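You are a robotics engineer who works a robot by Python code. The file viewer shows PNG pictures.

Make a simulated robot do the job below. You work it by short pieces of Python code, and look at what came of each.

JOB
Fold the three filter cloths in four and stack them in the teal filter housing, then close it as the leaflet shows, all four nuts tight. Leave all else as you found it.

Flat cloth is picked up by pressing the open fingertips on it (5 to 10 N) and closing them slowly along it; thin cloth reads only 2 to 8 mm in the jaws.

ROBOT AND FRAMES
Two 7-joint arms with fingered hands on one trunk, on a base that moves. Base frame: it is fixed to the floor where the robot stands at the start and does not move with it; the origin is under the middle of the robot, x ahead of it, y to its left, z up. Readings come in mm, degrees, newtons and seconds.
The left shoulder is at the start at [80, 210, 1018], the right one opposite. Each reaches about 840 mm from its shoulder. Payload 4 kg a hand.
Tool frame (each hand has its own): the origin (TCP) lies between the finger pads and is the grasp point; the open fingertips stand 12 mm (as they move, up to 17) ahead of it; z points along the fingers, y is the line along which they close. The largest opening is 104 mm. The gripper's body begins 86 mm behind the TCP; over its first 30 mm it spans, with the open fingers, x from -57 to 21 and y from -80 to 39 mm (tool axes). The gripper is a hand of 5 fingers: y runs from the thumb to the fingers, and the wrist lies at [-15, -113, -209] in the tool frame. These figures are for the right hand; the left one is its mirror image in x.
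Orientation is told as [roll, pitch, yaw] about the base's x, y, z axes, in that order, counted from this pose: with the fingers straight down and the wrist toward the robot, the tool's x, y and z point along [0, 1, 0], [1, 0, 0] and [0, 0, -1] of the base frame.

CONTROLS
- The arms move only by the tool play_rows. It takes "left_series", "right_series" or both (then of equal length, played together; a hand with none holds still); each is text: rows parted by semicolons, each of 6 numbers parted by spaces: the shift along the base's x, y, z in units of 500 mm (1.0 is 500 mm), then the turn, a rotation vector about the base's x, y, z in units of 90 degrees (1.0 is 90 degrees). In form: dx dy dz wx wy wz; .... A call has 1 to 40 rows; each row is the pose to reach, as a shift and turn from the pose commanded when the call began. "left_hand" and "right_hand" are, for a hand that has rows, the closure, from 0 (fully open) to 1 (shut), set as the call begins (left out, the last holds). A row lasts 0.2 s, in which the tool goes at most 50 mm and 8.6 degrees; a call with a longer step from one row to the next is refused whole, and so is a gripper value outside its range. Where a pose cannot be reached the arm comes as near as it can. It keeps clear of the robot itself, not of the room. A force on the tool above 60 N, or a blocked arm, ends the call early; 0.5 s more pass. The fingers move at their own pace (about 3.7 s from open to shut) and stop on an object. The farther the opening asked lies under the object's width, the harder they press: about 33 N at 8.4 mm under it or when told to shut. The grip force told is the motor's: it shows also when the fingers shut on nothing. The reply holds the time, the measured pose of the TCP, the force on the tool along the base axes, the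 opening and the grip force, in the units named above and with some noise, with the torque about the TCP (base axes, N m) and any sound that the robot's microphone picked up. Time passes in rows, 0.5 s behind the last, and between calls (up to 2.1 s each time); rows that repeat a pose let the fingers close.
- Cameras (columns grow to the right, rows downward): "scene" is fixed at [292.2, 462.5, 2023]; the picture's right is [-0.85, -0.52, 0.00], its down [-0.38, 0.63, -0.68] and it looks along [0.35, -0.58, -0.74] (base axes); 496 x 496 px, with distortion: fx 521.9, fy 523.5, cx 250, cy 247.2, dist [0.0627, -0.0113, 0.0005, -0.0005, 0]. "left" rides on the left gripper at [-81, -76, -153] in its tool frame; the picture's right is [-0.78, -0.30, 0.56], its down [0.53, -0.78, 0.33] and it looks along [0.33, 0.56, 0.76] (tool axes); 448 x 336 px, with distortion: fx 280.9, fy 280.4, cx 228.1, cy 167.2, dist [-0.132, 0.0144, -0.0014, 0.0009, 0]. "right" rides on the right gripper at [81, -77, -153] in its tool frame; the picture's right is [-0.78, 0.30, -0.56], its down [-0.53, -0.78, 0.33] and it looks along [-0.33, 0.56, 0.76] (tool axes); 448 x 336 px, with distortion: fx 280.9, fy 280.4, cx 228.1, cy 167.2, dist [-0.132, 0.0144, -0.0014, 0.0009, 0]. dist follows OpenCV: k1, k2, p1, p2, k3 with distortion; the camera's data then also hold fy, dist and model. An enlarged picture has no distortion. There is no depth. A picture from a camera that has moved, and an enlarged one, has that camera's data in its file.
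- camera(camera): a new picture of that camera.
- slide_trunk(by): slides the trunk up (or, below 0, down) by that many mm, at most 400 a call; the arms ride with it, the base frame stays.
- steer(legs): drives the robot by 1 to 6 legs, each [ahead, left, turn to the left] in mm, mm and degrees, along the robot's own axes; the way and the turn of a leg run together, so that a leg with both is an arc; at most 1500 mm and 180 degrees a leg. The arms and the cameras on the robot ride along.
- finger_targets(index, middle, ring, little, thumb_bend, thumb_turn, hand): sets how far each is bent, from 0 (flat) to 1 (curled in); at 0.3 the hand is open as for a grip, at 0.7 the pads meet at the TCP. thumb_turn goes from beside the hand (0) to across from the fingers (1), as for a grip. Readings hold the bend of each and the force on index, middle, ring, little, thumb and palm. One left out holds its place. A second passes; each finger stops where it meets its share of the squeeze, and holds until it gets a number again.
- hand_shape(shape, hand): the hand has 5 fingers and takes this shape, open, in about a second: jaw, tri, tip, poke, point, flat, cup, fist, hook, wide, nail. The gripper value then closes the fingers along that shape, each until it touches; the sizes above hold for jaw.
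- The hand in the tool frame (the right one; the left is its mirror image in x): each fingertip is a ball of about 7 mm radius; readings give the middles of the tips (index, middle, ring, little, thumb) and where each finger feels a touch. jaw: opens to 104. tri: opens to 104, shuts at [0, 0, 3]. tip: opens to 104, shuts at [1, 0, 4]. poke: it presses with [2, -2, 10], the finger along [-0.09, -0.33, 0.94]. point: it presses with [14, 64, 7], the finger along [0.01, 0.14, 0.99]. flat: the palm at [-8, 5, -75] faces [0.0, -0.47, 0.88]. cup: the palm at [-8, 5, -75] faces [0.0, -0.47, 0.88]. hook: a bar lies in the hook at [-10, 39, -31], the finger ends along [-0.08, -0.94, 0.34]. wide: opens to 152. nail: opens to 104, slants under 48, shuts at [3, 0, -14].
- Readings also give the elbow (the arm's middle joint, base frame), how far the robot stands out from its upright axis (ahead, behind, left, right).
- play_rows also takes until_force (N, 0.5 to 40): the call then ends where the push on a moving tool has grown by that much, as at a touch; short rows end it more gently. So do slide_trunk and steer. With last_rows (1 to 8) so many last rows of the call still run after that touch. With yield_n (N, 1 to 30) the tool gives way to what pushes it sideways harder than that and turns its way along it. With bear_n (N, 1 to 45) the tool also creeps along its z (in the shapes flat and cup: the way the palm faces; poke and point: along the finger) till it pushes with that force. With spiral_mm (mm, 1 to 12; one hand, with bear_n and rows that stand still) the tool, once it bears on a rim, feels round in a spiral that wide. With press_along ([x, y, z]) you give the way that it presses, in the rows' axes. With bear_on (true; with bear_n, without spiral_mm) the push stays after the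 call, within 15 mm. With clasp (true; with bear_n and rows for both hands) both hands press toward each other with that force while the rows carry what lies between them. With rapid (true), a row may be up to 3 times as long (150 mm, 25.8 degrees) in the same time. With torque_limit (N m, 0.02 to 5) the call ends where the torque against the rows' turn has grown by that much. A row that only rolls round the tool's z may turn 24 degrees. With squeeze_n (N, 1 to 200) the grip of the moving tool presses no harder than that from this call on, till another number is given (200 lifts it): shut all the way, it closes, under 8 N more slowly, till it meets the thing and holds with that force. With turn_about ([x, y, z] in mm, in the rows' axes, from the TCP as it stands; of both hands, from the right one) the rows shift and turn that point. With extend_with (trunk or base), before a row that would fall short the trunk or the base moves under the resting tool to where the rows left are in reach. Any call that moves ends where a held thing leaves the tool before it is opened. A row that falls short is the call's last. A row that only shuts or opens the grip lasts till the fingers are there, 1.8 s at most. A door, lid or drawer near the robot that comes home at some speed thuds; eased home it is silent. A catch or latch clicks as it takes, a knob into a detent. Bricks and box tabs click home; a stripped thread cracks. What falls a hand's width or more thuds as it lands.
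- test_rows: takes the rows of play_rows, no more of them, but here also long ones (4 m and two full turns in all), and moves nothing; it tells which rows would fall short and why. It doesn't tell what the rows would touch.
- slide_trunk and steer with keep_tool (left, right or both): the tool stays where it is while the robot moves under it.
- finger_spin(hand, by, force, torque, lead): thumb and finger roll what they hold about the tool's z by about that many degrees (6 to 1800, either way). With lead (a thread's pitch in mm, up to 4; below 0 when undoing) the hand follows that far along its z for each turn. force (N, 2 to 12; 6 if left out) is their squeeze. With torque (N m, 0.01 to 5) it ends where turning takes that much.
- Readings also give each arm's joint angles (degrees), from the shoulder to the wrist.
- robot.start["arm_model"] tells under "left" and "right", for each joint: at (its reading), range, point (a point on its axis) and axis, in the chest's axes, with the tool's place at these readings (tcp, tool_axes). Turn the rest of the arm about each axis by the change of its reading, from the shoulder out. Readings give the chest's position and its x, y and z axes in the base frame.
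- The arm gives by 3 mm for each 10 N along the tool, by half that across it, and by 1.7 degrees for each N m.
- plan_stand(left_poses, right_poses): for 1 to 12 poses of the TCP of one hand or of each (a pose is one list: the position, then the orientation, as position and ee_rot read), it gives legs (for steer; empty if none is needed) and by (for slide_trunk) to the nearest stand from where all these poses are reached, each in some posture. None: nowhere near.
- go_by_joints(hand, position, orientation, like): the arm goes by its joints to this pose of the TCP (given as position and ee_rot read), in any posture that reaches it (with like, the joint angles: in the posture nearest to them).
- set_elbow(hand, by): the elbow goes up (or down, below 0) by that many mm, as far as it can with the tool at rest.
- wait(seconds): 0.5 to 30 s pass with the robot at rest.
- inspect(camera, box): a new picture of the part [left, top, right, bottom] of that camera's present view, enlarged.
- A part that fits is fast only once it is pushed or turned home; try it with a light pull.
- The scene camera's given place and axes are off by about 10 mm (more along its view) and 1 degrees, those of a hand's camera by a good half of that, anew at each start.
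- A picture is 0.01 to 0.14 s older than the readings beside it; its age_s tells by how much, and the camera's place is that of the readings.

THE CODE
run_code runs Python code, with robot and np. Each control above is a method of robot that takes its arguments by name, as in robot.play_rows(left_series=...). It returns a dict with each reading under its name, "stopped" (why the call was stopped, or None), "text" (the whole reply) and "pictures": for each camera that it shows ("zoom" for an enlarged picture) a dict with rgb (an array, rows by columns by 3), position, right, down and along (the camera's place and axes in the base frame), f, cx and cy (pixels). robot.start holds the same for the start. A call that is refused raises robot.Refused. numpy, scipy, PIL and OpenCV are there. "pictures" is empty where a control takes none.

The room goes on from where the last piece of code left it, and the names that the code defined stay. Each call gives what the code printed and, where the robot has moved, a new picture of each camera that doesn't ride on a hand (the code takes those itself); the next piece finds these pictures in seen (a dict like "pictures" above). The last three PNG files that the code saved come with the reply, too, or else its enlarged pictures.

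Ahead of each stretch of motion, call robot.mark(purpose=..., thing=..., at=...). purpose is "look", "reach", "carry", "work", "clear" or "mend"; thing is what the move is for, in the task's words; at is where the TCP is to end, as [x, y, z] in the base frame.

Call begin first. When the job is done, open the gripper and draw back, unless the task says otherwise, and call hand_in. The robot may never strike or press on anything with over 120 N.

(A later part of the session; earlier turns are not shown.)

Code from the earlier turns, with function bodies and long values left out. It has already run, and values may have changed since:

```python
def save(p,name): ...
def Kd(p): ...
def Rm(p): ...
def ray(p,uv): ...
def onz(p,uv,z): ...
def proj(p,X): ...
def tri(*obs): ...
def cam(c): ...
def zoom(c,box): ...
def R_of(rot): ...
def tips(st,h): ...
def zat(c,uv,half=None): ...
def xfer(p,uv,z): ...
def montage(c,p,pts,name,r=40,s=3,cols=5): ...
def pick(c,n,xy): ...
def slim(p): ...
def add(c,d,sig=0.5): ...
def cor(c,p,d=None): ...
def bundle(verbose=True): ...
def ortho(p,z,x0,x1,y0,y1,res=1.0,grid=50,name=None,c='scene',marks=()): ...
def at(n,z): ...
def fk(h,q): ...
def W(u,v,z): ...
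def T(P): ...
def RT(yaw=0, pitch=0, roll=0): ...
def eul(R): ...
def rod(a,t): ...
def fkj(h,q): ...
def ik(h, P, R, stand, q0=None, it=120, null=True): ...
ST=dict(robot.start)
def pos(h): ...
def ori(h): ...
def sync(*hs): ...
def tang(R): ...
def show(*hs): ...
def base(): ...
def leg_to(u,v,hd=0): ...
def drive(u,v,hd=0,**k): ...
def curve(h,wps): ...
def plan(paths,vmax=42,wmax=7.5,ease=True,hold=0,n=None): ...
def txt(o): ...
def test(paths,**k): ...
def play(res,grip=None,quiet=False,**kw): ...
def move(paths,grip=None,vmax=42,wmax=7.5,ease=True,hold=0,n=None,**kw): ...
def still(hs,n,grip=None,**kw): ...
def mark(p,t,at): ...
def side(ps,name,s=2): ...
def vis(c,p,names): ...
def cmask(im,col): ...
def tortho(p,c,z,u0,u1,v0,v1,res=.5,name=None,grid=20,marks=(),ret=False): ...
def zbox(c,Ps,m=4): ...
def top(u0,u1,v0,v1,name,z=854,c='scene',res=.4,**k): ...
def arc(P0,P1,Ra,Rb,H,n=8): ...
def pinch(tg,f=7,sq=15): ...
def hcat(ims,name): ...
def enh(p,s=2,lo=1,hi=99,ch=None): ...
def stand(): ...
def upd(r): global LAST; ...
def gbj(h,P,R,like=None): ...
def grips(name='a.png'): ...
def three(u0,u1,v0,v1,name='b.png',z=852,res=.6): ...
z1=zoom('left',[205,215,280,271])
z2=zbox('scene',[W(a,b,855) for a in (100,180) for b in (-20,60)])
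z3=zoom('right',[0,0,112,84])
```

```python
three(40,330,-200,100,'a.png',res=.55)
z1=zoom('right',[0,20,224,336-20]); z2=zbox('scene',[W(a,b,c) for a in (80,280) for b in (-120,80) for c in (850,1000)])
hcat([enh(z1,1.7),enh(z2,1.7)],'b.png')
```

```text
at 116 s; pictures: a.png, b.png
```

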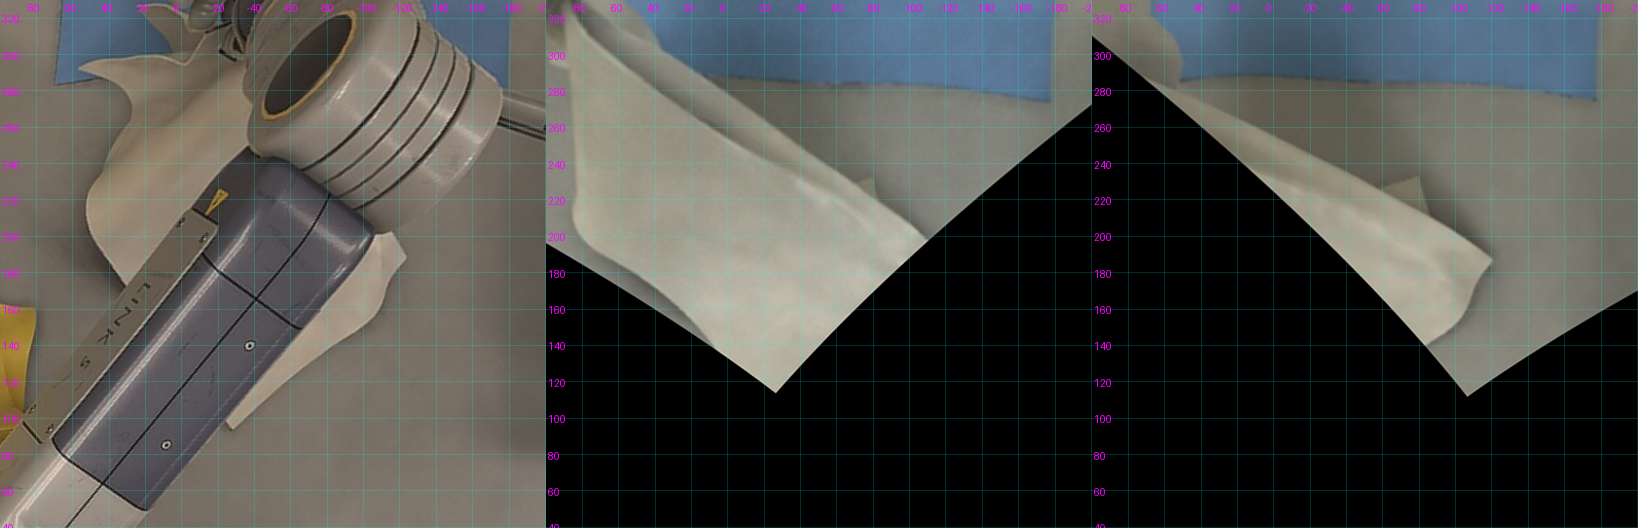

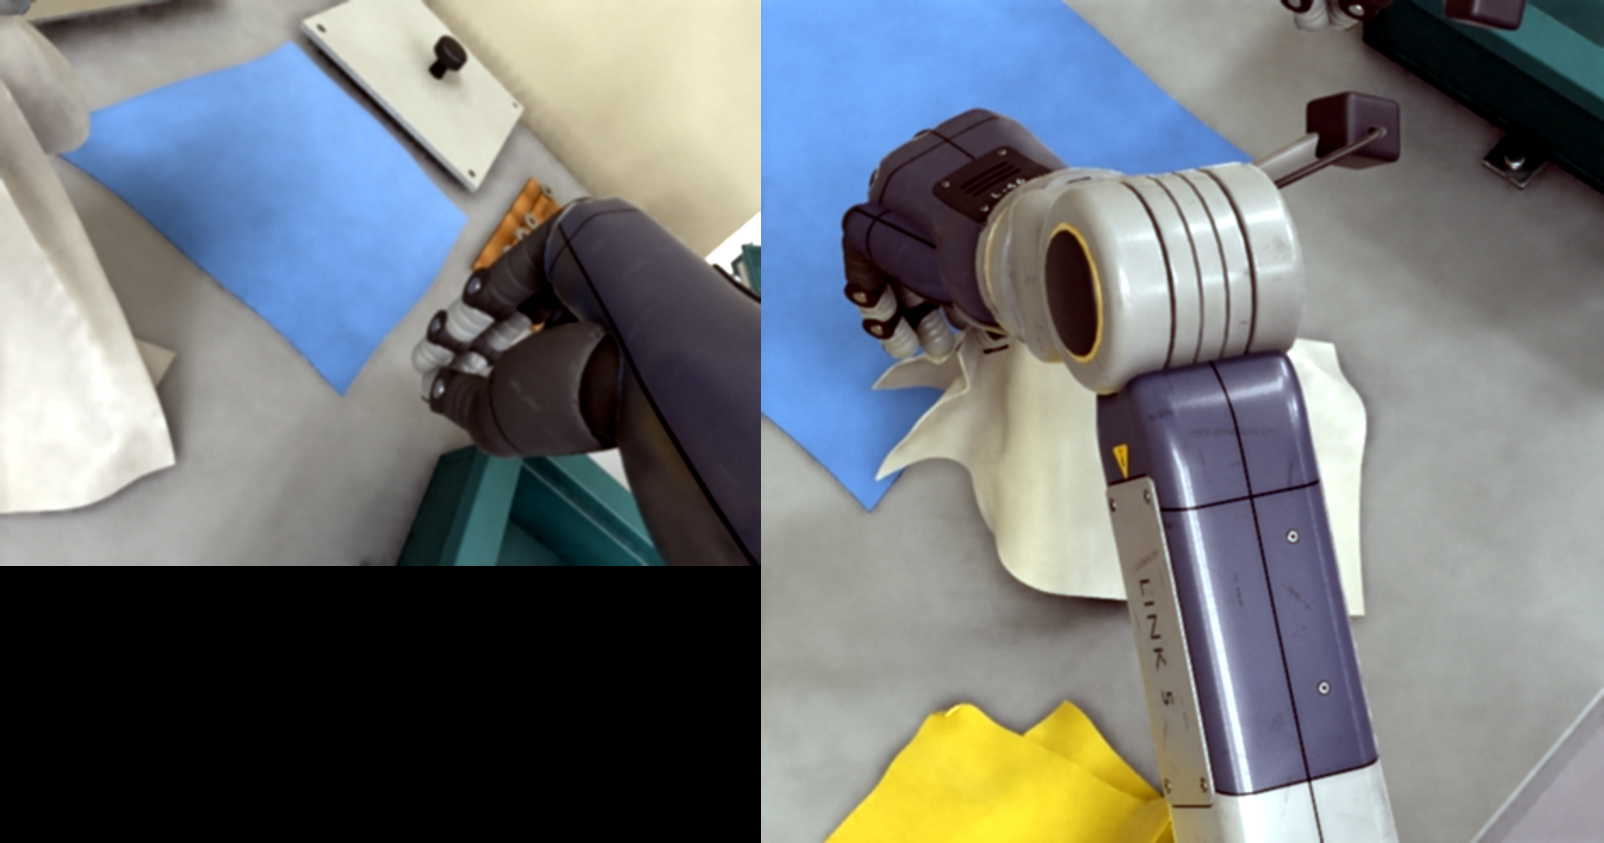

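```python
mark('mend','white filter cloth',W(195,-95,915))
P={'right':[(W(205,-125,960),RT(8,3)),(W(193,-100,915),RT(8,0))]}
test(P)
move(P,grip=0.54,vmax=22)
pr=cam('right');side([cam('left'),pr],'a.png')
three(80,300,-180,60,'b.png',res=.45)
```

```text
5 rows: every row is in reach
right fingertips at the last pose, as now bent (base frame): [[682.0, -214.0, 909.0], [682.0, -231.0, 908.0], [680.0, -248.0, 913.0], [682.0, -262.0, 925.0], [674.0, -222.0, 911.0]]
right T [ 192.7 -101.6  912.6] ypr [7.8 0.3 0.1] F [-0.7, -1.4, -0.2] w 46.6 g 0.1 ff [0.1, 0.0, 0.1, 0.0, 0.0, 0.0] q [50, 61, -95, 94, 35, -59, 45] elb [-119. -357. 1124.]
at 118 s; pictures: scene, a.png, b.png
```

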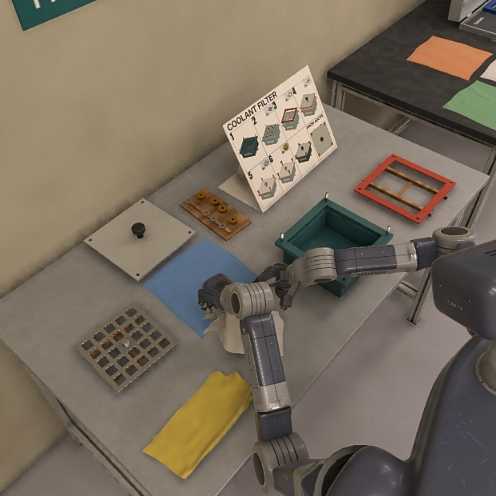

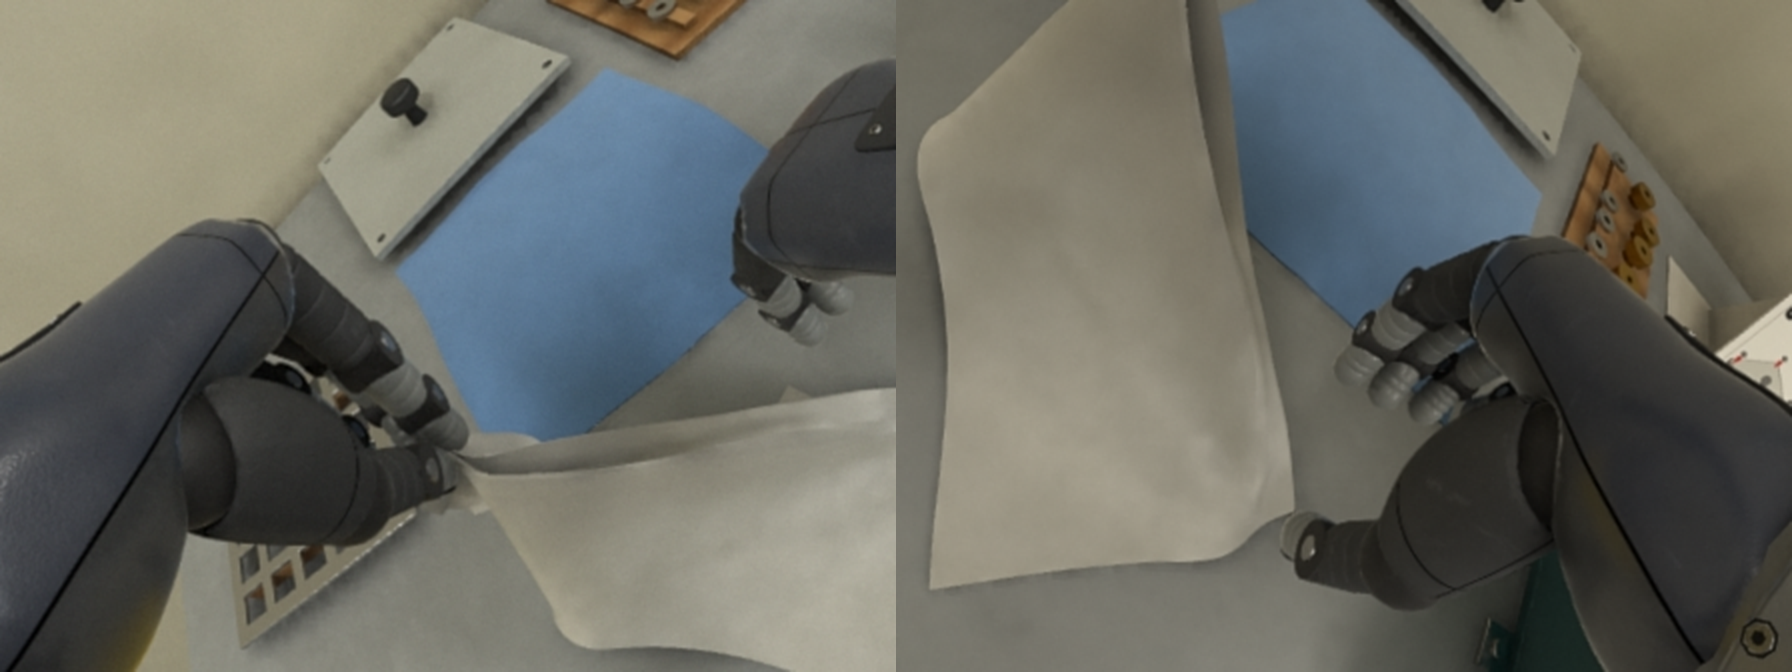

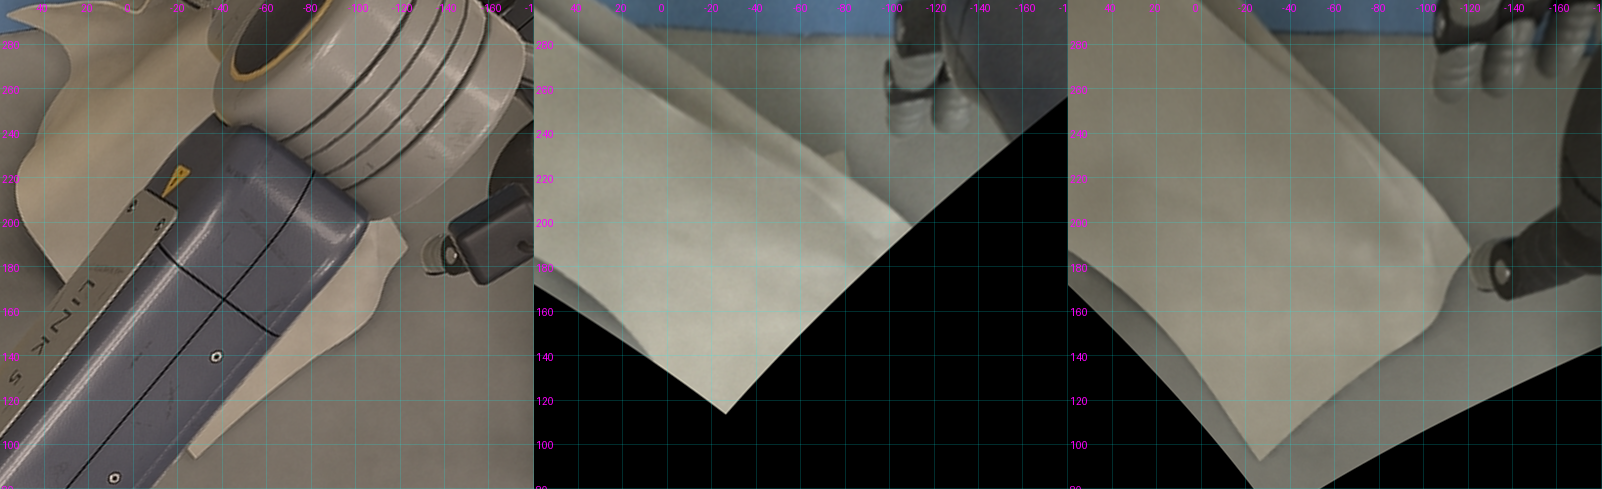

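```python
P={'right':[(W(195,-89,885),RT(1)),(W(195,-88,867),RT(0))]}
test(P)
move(P,vmax=14)
side([cam('right')],'b.png')
still(['right'],1,grip=1.0)
print(ST['right_fingertips'])
side([zoom('right',[118,140,298,275]),cam('right')],'a.png')
```

```text
3 rows: every row is in reach
right fingertips at the last pose, as now bent (base frame): [[714.0, -208.0, 861.0], [711.0, -225.0, 861.0], [709.0, -241.0, 865.0], [708.0, -257.0, 877.0], [652.0, -204.0, 862.0]]
right T [194.7 -89.2 865. ] ypr [-0.1 -0.  -0.1] F [0.7, -1.3, -0.1] w 46.6 g 0.0 ff [0.0, 0.0, 0.1, 0.0, 0.0, 0.0] q [45, 55, -96, 88, 24, -60, 56] elb [-116. -332. 1095.]
right T [194.7 -89.1 865.8] ypr [ 0.   0.1 -0.1] F [0.9, -1.3, 0.3] w 0.0 g 15.0 ff [0.0, 0.1, 0.0, 0.0, 0.1, 0.0] q [45, 55, -96, 88, 24, -60, 56] elb [-116. -332. 1095.]
[[7.1, 6.3, 5.0], [-10.8, 4.1, 4.7], [-26.5, 0.1, 0.0], [-41.8, 1.5, -11.4], [-0.3, -6.2, 4.4]]
at 123 s; pictures: scene, b.png, a.png
```

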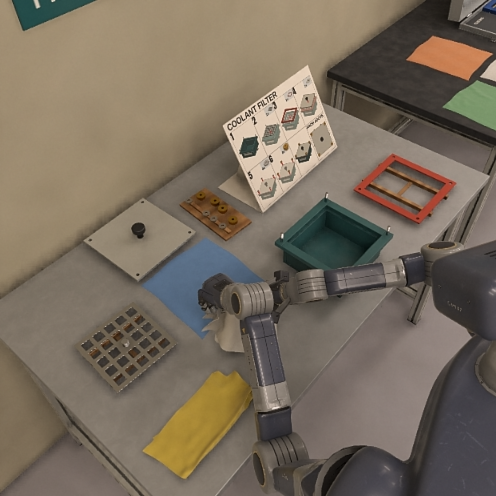

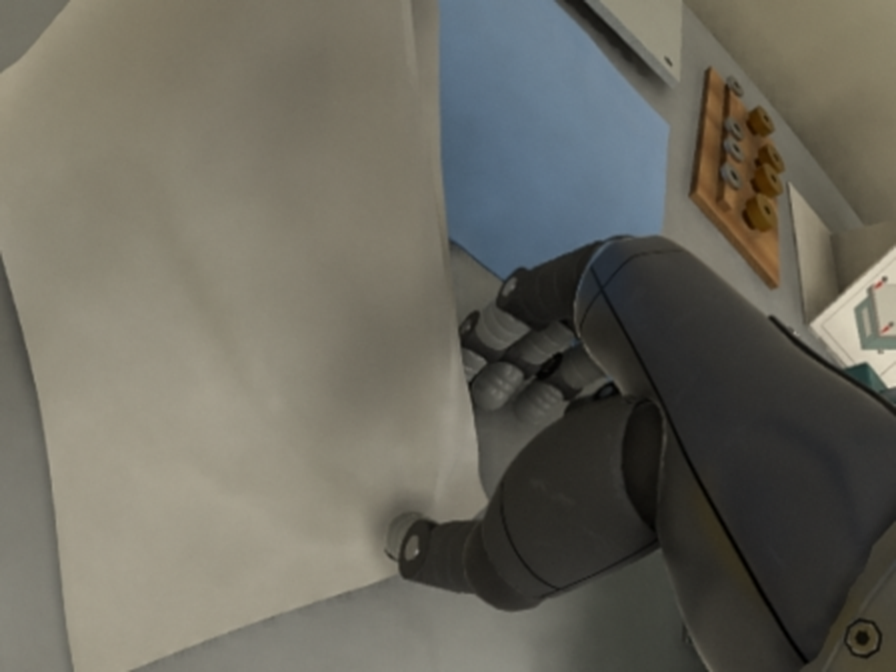

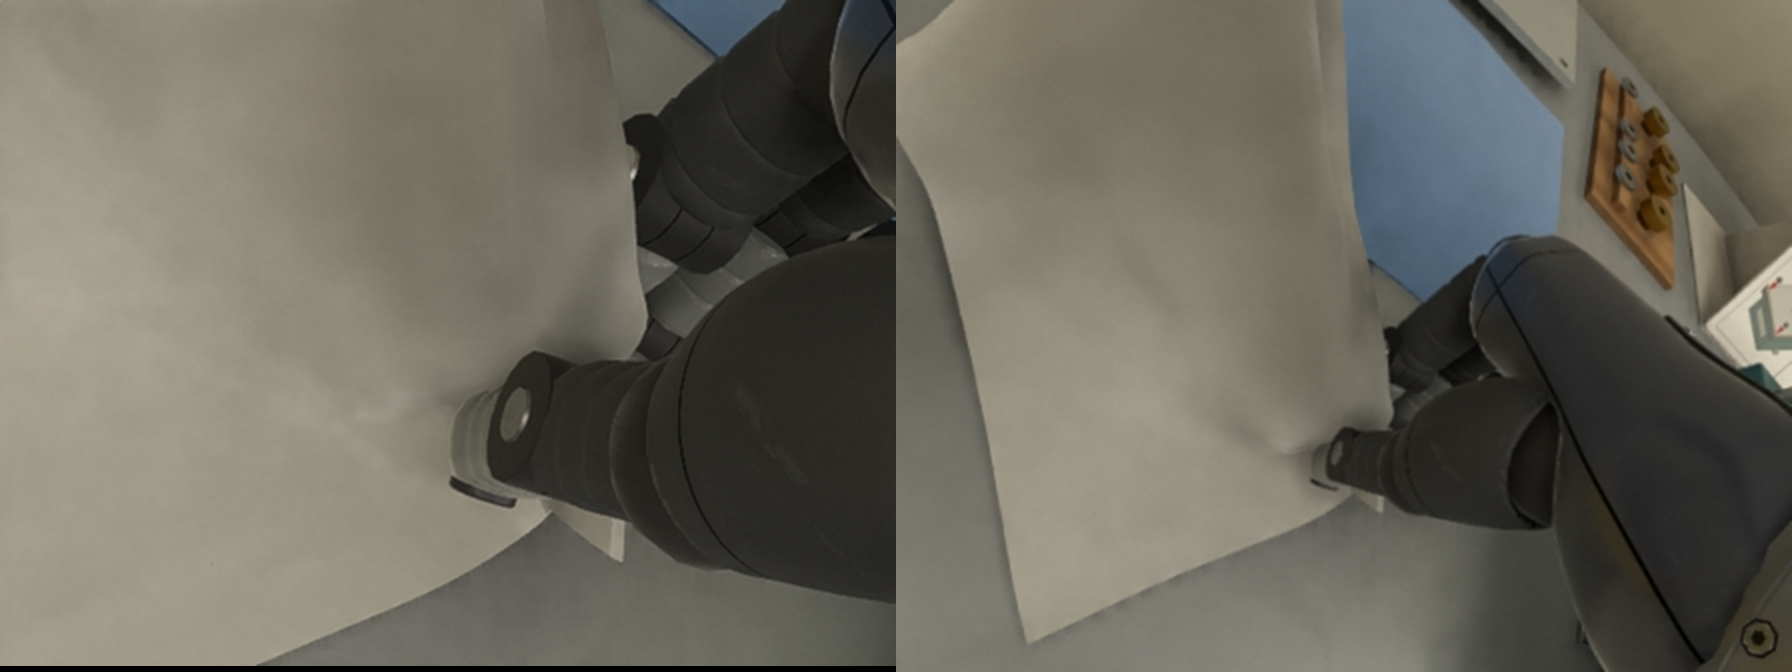

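```python
move({'right':[(W(212,-135,920),RT(5,3)),(W(228,-158,975),RT(9,6)),(W(235,-162,1002),RT(10,8))]},vmax=20)
show('left')
side([cam('left'),cam('right')],'b.png')
z2=zbox('scene',[W(a,b,c) for a in (170,280) for b in (-220,80) for c in (850,1000)]); enh(z2,1.7).save('c.png')
```

```text
right T [ 235.  -161.1 1000.5] ypr [10.2  8.   0.1] F [1.5, 4.5, 0.4] w 0.0 g 15.1 ff [0.0, 0.0, 0.1, 0.0, 0.0, 0.0] q [57, 72, -89, 94, 49, -53, 33] elb [-135. -392. 1175.]
left T [ 233.8   27.9 1000.3] ypr [-13.1   8.1  -0.1] F [-1.8, -6.3, -1.0] w 0.0 g 15.0 ff [0.0, 0.0, 0.1, 0.0, 0.0, 0.0] q [-18, 40, -15, 82, -5, -78, 20] elb [-103.  226. 1024.]
at 126 s; pictures: scene, b.png, c.png
```

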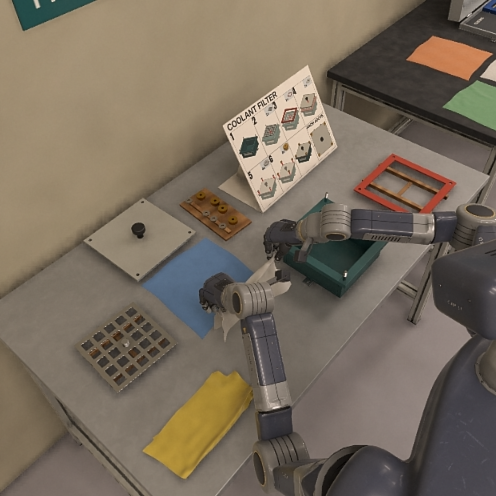

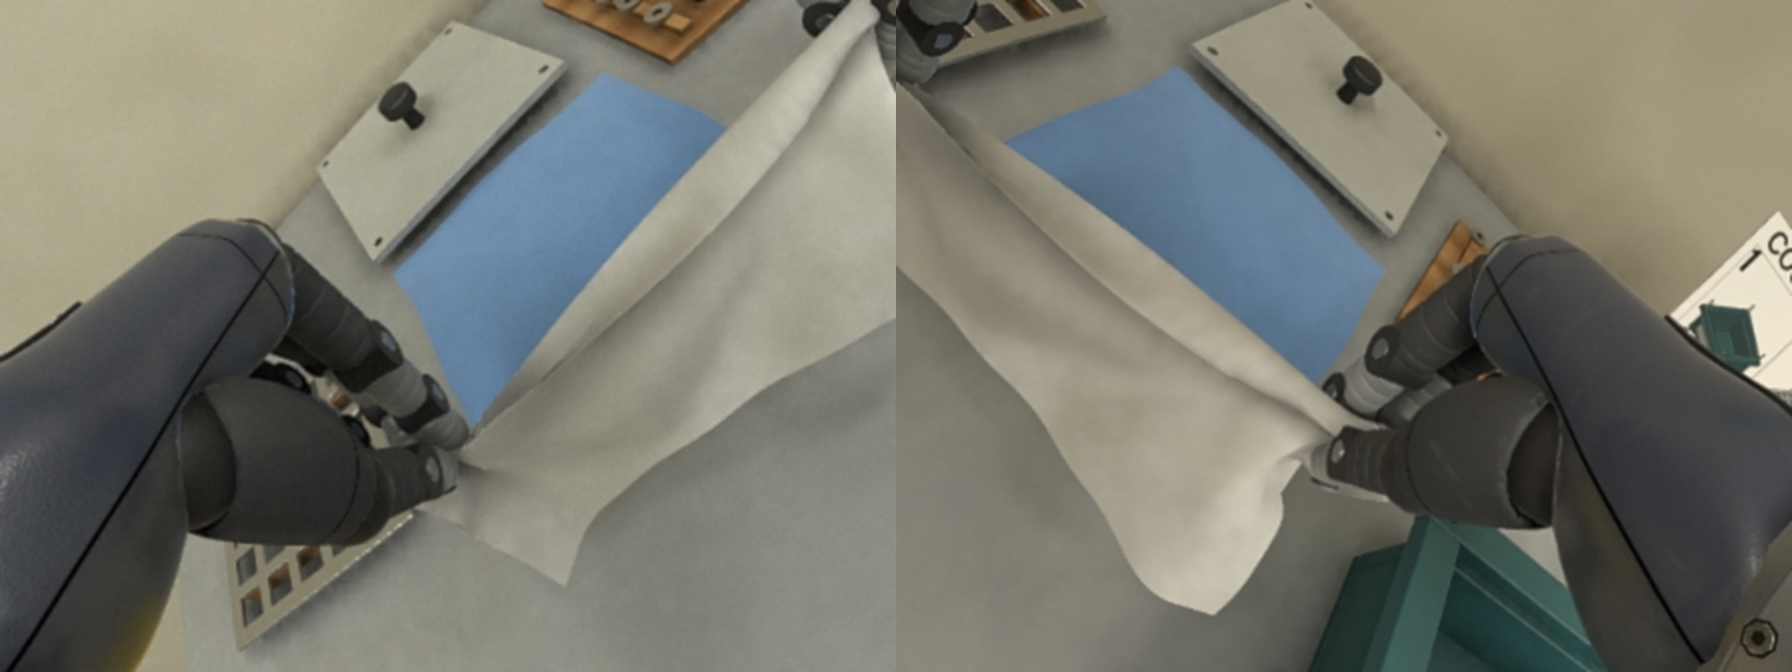

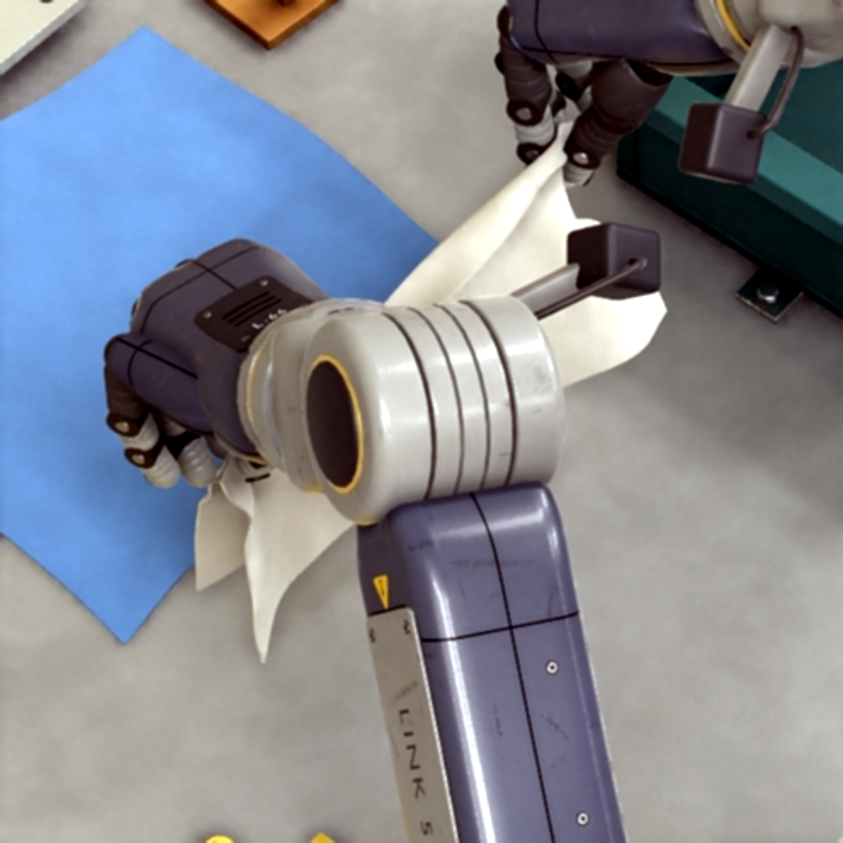

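```python
def lay(vl,vr,yl,yr,u0,u1,z0=970,name='a.png'):
    pts=[(0.03,z0,9),(0.28,z0-22,13),(0.62,905,19),(1,873,25)]
    P={h:[(W(u0+(u1-u0)*s,v,z),RT(y,p)) for s,z,p in pts] for h,v,y in (('left',vl,yl),('right',vr,yr))}
    return P
mark('work','white filter cloth',W(80,-159,873))
P=lay(27,-160,-13,10,235,80)
test(P,vmax=20)
move(P,vmax=20)
side([cam('left'),cam('right')],'c.png')
mark('clear','white filter cloth',W(75,-165,930))
move({'left':[(W(80,27,875),None),(W(77,27,883),None),(W(72,32,935),RT(-13,15))],'right':[(W(80,-160,875),None),(W(77,-160,883),None),(W(72,-165,935),RT(10,15))]},grip=0.55,vmax=10)
three(20,260,-240,100,'a.png',z=853)
side([cam('left'),cam('right')],'b.png')
```

```text
13 rows: every row is in reach
left fingertips at the last pose, as now bent (base frame): [[591.0, -78.0, 868.0], [601.0, -67.0, 868.0], [599.0, -49.0, 869.0], [601.0, -32.0, 881.0], [587.0, -66.0, 865.0]]
right fingertips at the last pose, as now bent (base frame): [[563.0, -251.0, 869.0], [563.0, -271.0, 869.0], [557.0, -287.0, 871.0], [554.0, -302.0, 883.0], [554.0, -260.0, 865.0]]
left T [ 79.3  26.1 871.1] ypr [-13.2  24.9  -0. ] F [-0.8, -2.8, -0.1] w 0.0 g 14.8 ff [0.0, 0.0, 0.1, 0.0, 0.0, 0.1] q [-24, -5, -23, 99, -45, -46, 50] elb [-307.  302.  969.]
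right T [  80.1 -160.4  871.4] ypr [10.1 25.3 -0.1] F [-0.3, 2.8, 1.1] w 0.0 g 14.8 ff [0.1, 0.0, 0.0, 0.0, 0.0, 0.1] q [107, 48, -136, 110, -21, -22, 61] elb [-357. -362. 1079.]
left T [ 71.6  32.8 932.5] ypr [-13.1  15.2  -0. ] F [-0.3, -2.4, -1.9] w 45.4 g 0.1 ff [0.0, 0.0, 0.0, 0.0, 0.0, 0.1] q [-24, 4, -23, 110, -27, -69, 34] elb [-266.  284.  967.]
right T [  72.4 -166.9  933.5] ypr [10.  15.  -0.2] F [-0.2, -1.6, 0.3] w 46.4 g 0.1 ff [0.1, 0.0, 0.1, 0.0, 0.0, 0.0] q [86, 72, -125, 122, 4, -39, 68] elb [-274. -432. 1185.]
at 132 s; pictures: scene, c.png, a.png, b.png
```

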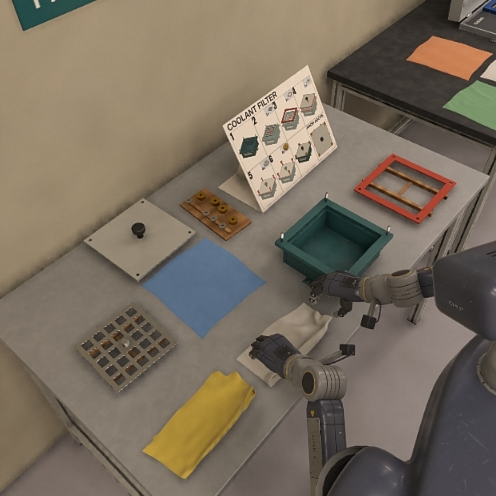

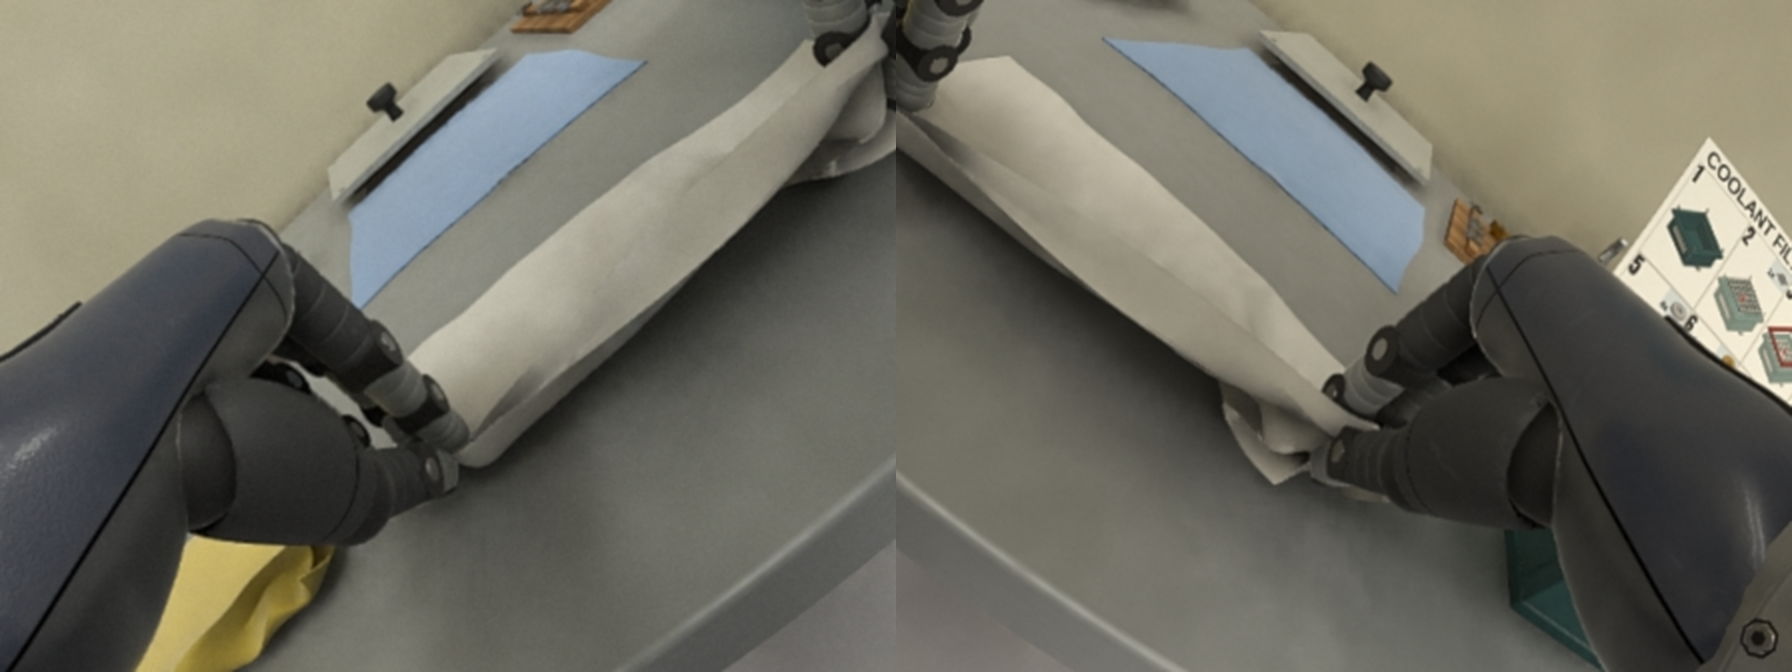

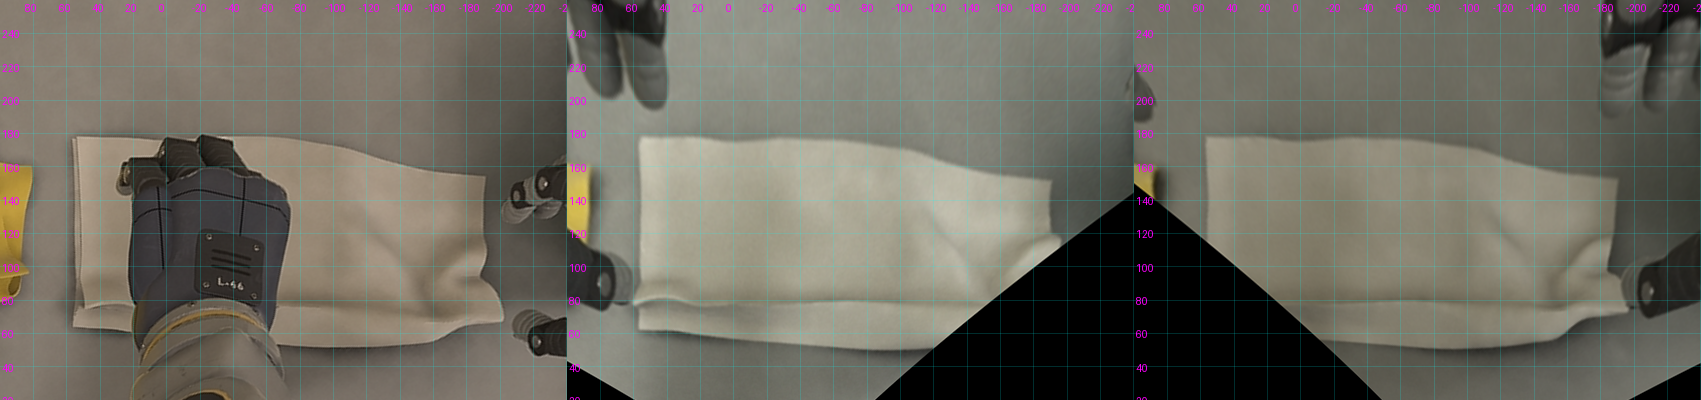

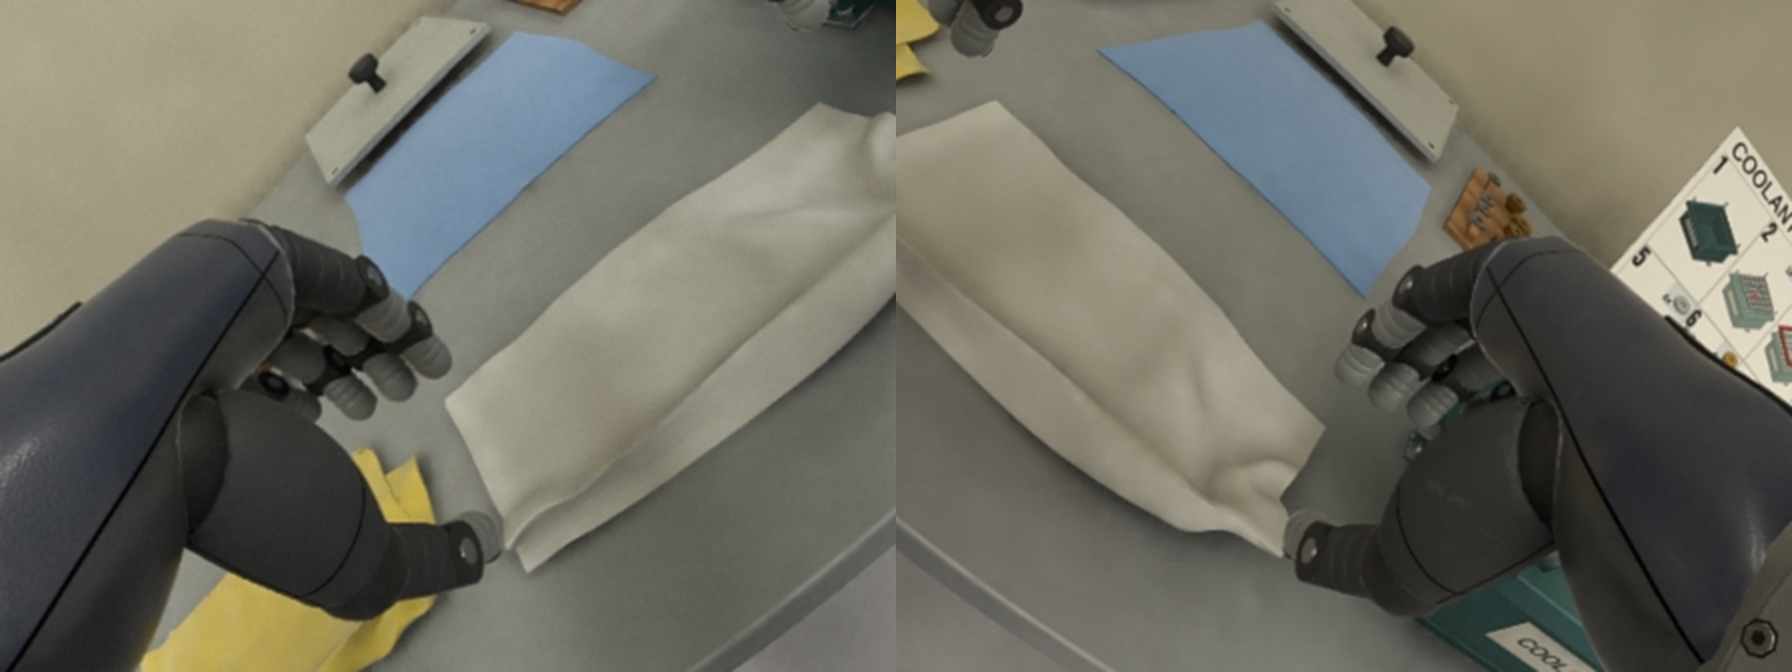

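```python
P={'left':[(W(80,180,1010),RT(-12,10)),(W(90,340,1050),RT(-10,8)),(W(90,380,1050),RT(-10,8))],'right':[(W(95,-135,965),RT(45,6)),(W(112,-78,935),RT(85,0)),(W(114,-71,880),RT(90))]}
test(P)
print(ik('right',W(114,-71,880),RT(90),stand()), ik('right',W(228,-366,880),RT(0),stand()))
```

```text
14 rows: every row is in reach
left fingertips at the last pose, as now bent (base frame): [[686.0, 256.0, 1047.0], [692.0, 272.0, 1047.0], [697.0, 289.0, 1051.0], [702.0, 302.0, 1064.0], [629.0, 283.0, 1040.0]]
right fingertips at the last pose, as now bent (base frame): [[605.0, -147.0, 874.0], [621.0, -151.0, 874.0], [637.0, -152.0, 878.0], [652.0, -153.0, 891.0], [600.0, -209.0, 875.0]]
(array([ 45.,  42., -65.,  78.,  72., -84., -71.]), np.float64(0.0), 31, array([-148., -290., 1038.])) (array([ 34.,  37.,  -5.,  64.,  22., -68., -32.]), np.float64(0.0), 47, array([-138., -235., 1016.]))
at 132 s; pictures: scene
```

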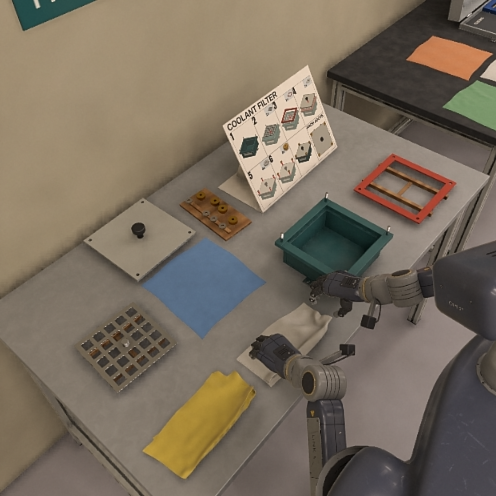

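```python
mark('reach','white filter cloth',W(114,-71,880))
move(P,grip=0.47)
top(20,220,-230,90,'a.png',z=853,res=.3,marks=[T(t) for t in tips(ST,'right')])
side([cam('right')],'b.png')
```

```text
left T [  89.1  381.6 1048.1] ypr [-10.1   8.1  -0.1] F [-0.8, -2.3, -1.2] w 54.8 g 0.0 ff [0.0, 0.1, 0.0, 0.1, 0.1, 0.0] q [22, 25, 13, 120, 26, -108, -29] elb [-170.  313.  986.]
right T [114.5 -73.4 878.5] ypr [90.   0.1  0.1] F [-0.8, -2.0, -0.4] w 54.4 g 0.1 ff [0.0, 0.0, 0.0, 0.0, 0.0, 0.0] q [48, 69, -102, 78, 108, -57, -71] elb [-102. -366. 1164.]
at 136 s; pictures: scene, a.png, b.png
```

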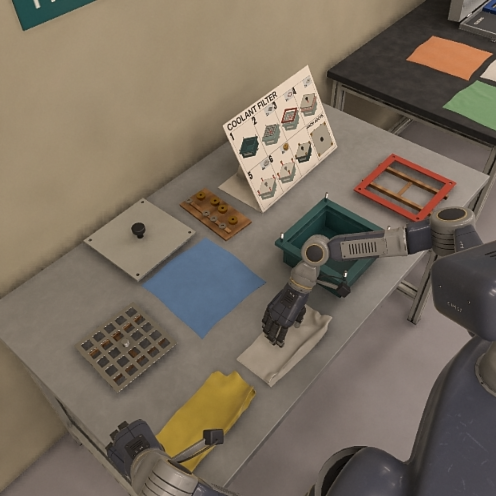

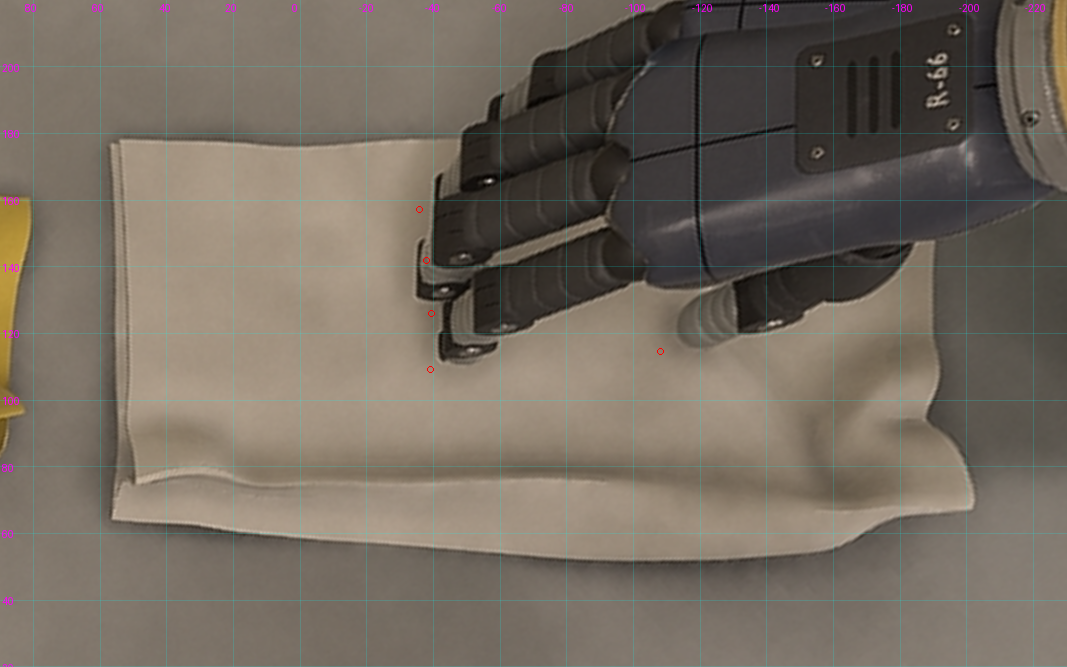

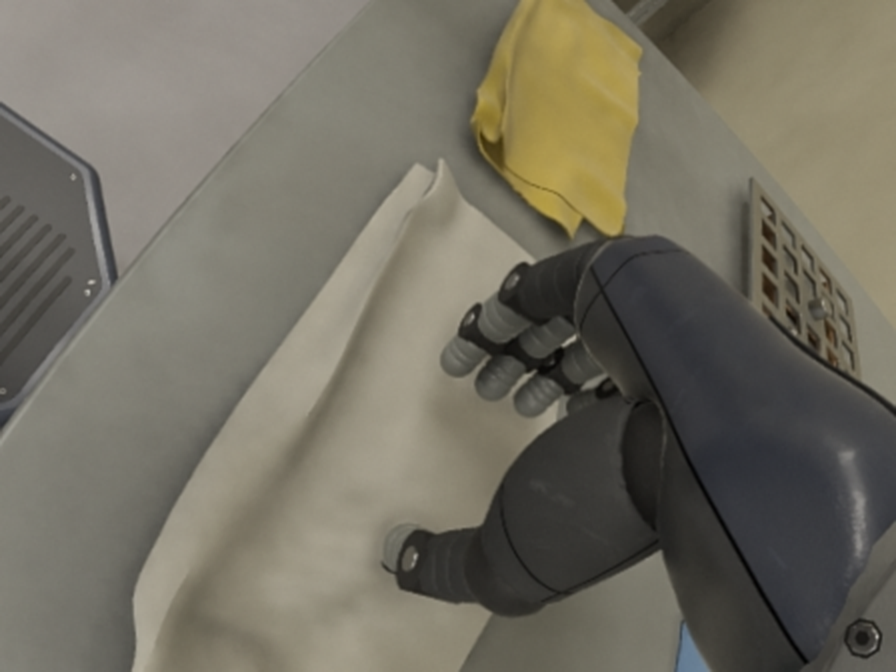

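```python
pinch({'right':[(W(113,-67.5,865),None)]},f=9)
print(ST['right_fingertips'])
side([zoom('right',[118,140,298,275]),cam('right')],'b.png')
top(20,220,-230,90,'a.png',z=853,res=.3)
```

```text
right T [113.4 -69.8 863.4] ypr [90.  -0.1  0. ] F [-2.1, -4.4, 6.7] w 0.0 g 14.8 ff [0.0, 0.1, 0.0, 0.1, 0.0, 0.0] q [48, 67, -103, 76, 106, -56, -72] elb [-102. -361. 1153.]
[[3.8, 2.7, 4.3], [-11.3, 2.3, 4.4], [-26.1, 0.4, 0.6], [-42.7, 1.5, -12.0], [-2.2, -10.8, 2.5]]
at 141 s; pictures: scene, b.png, a.png
```

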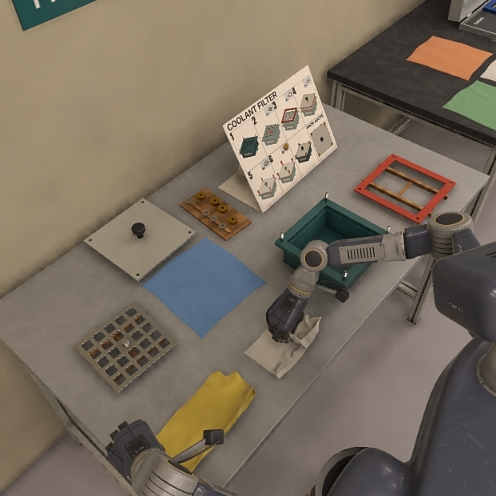

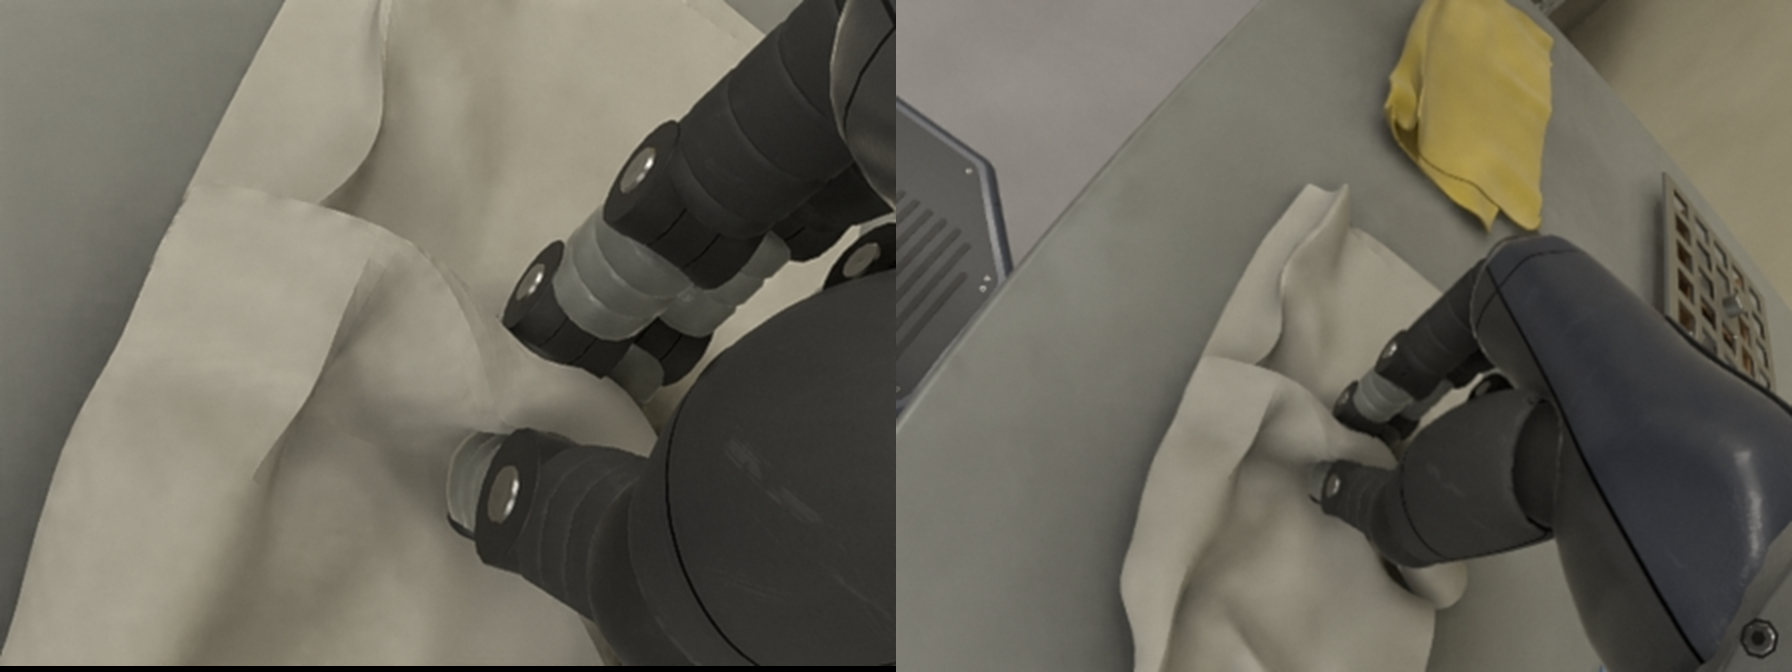

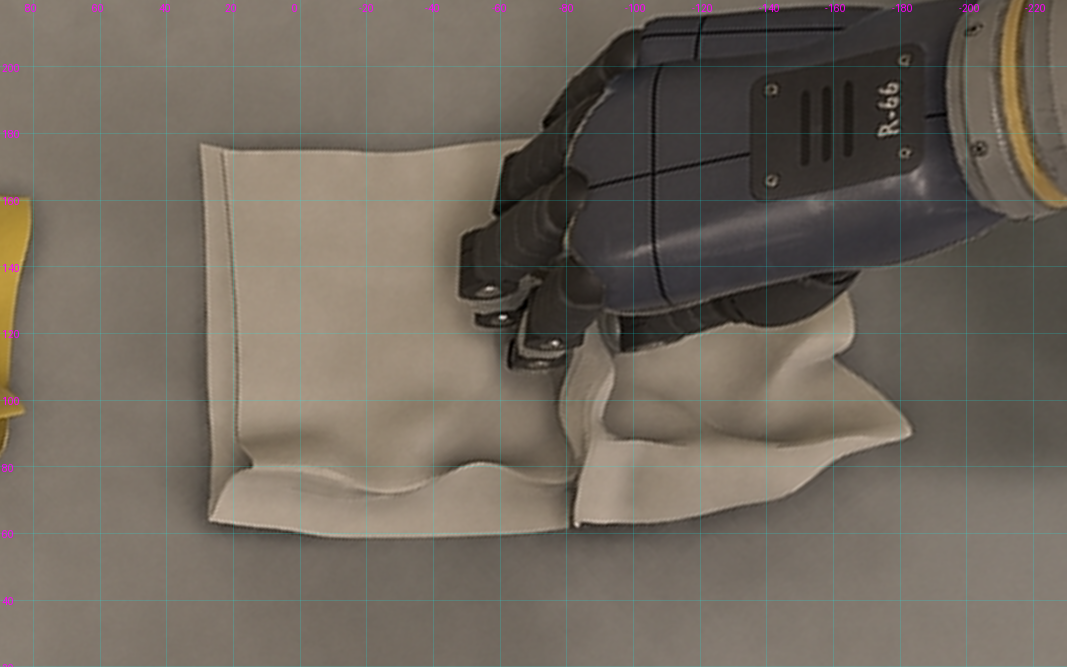

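```python
mark('work','white filter cloth',W(113,-68,1005))
move({'right':[(W(113,-68,1005),RT(90))]},vmax=20)
side([cam('right'),cam('left')],'b.png')
z2=zbox('scene',[W(a,b,c) for a in (40,190) for b in (-150,20) for c in (850,1020)]); enh(z2,1.7).save('c.png')
```

```text
right T [ 112.7  -67.6 1003. ] ypr [90.   0.1  0.1] F [-0.1, -1.1, -1.0] w 0.0 g 14.7 ff [0.0, 0.0, 0.0, 0.0, 0.0, 0.0] q [50, 82, -93, 88, 114, -65, -60] elb [ -98. -383. 1227.]
at 145 s; pictures: scene, b.png, c.png
```

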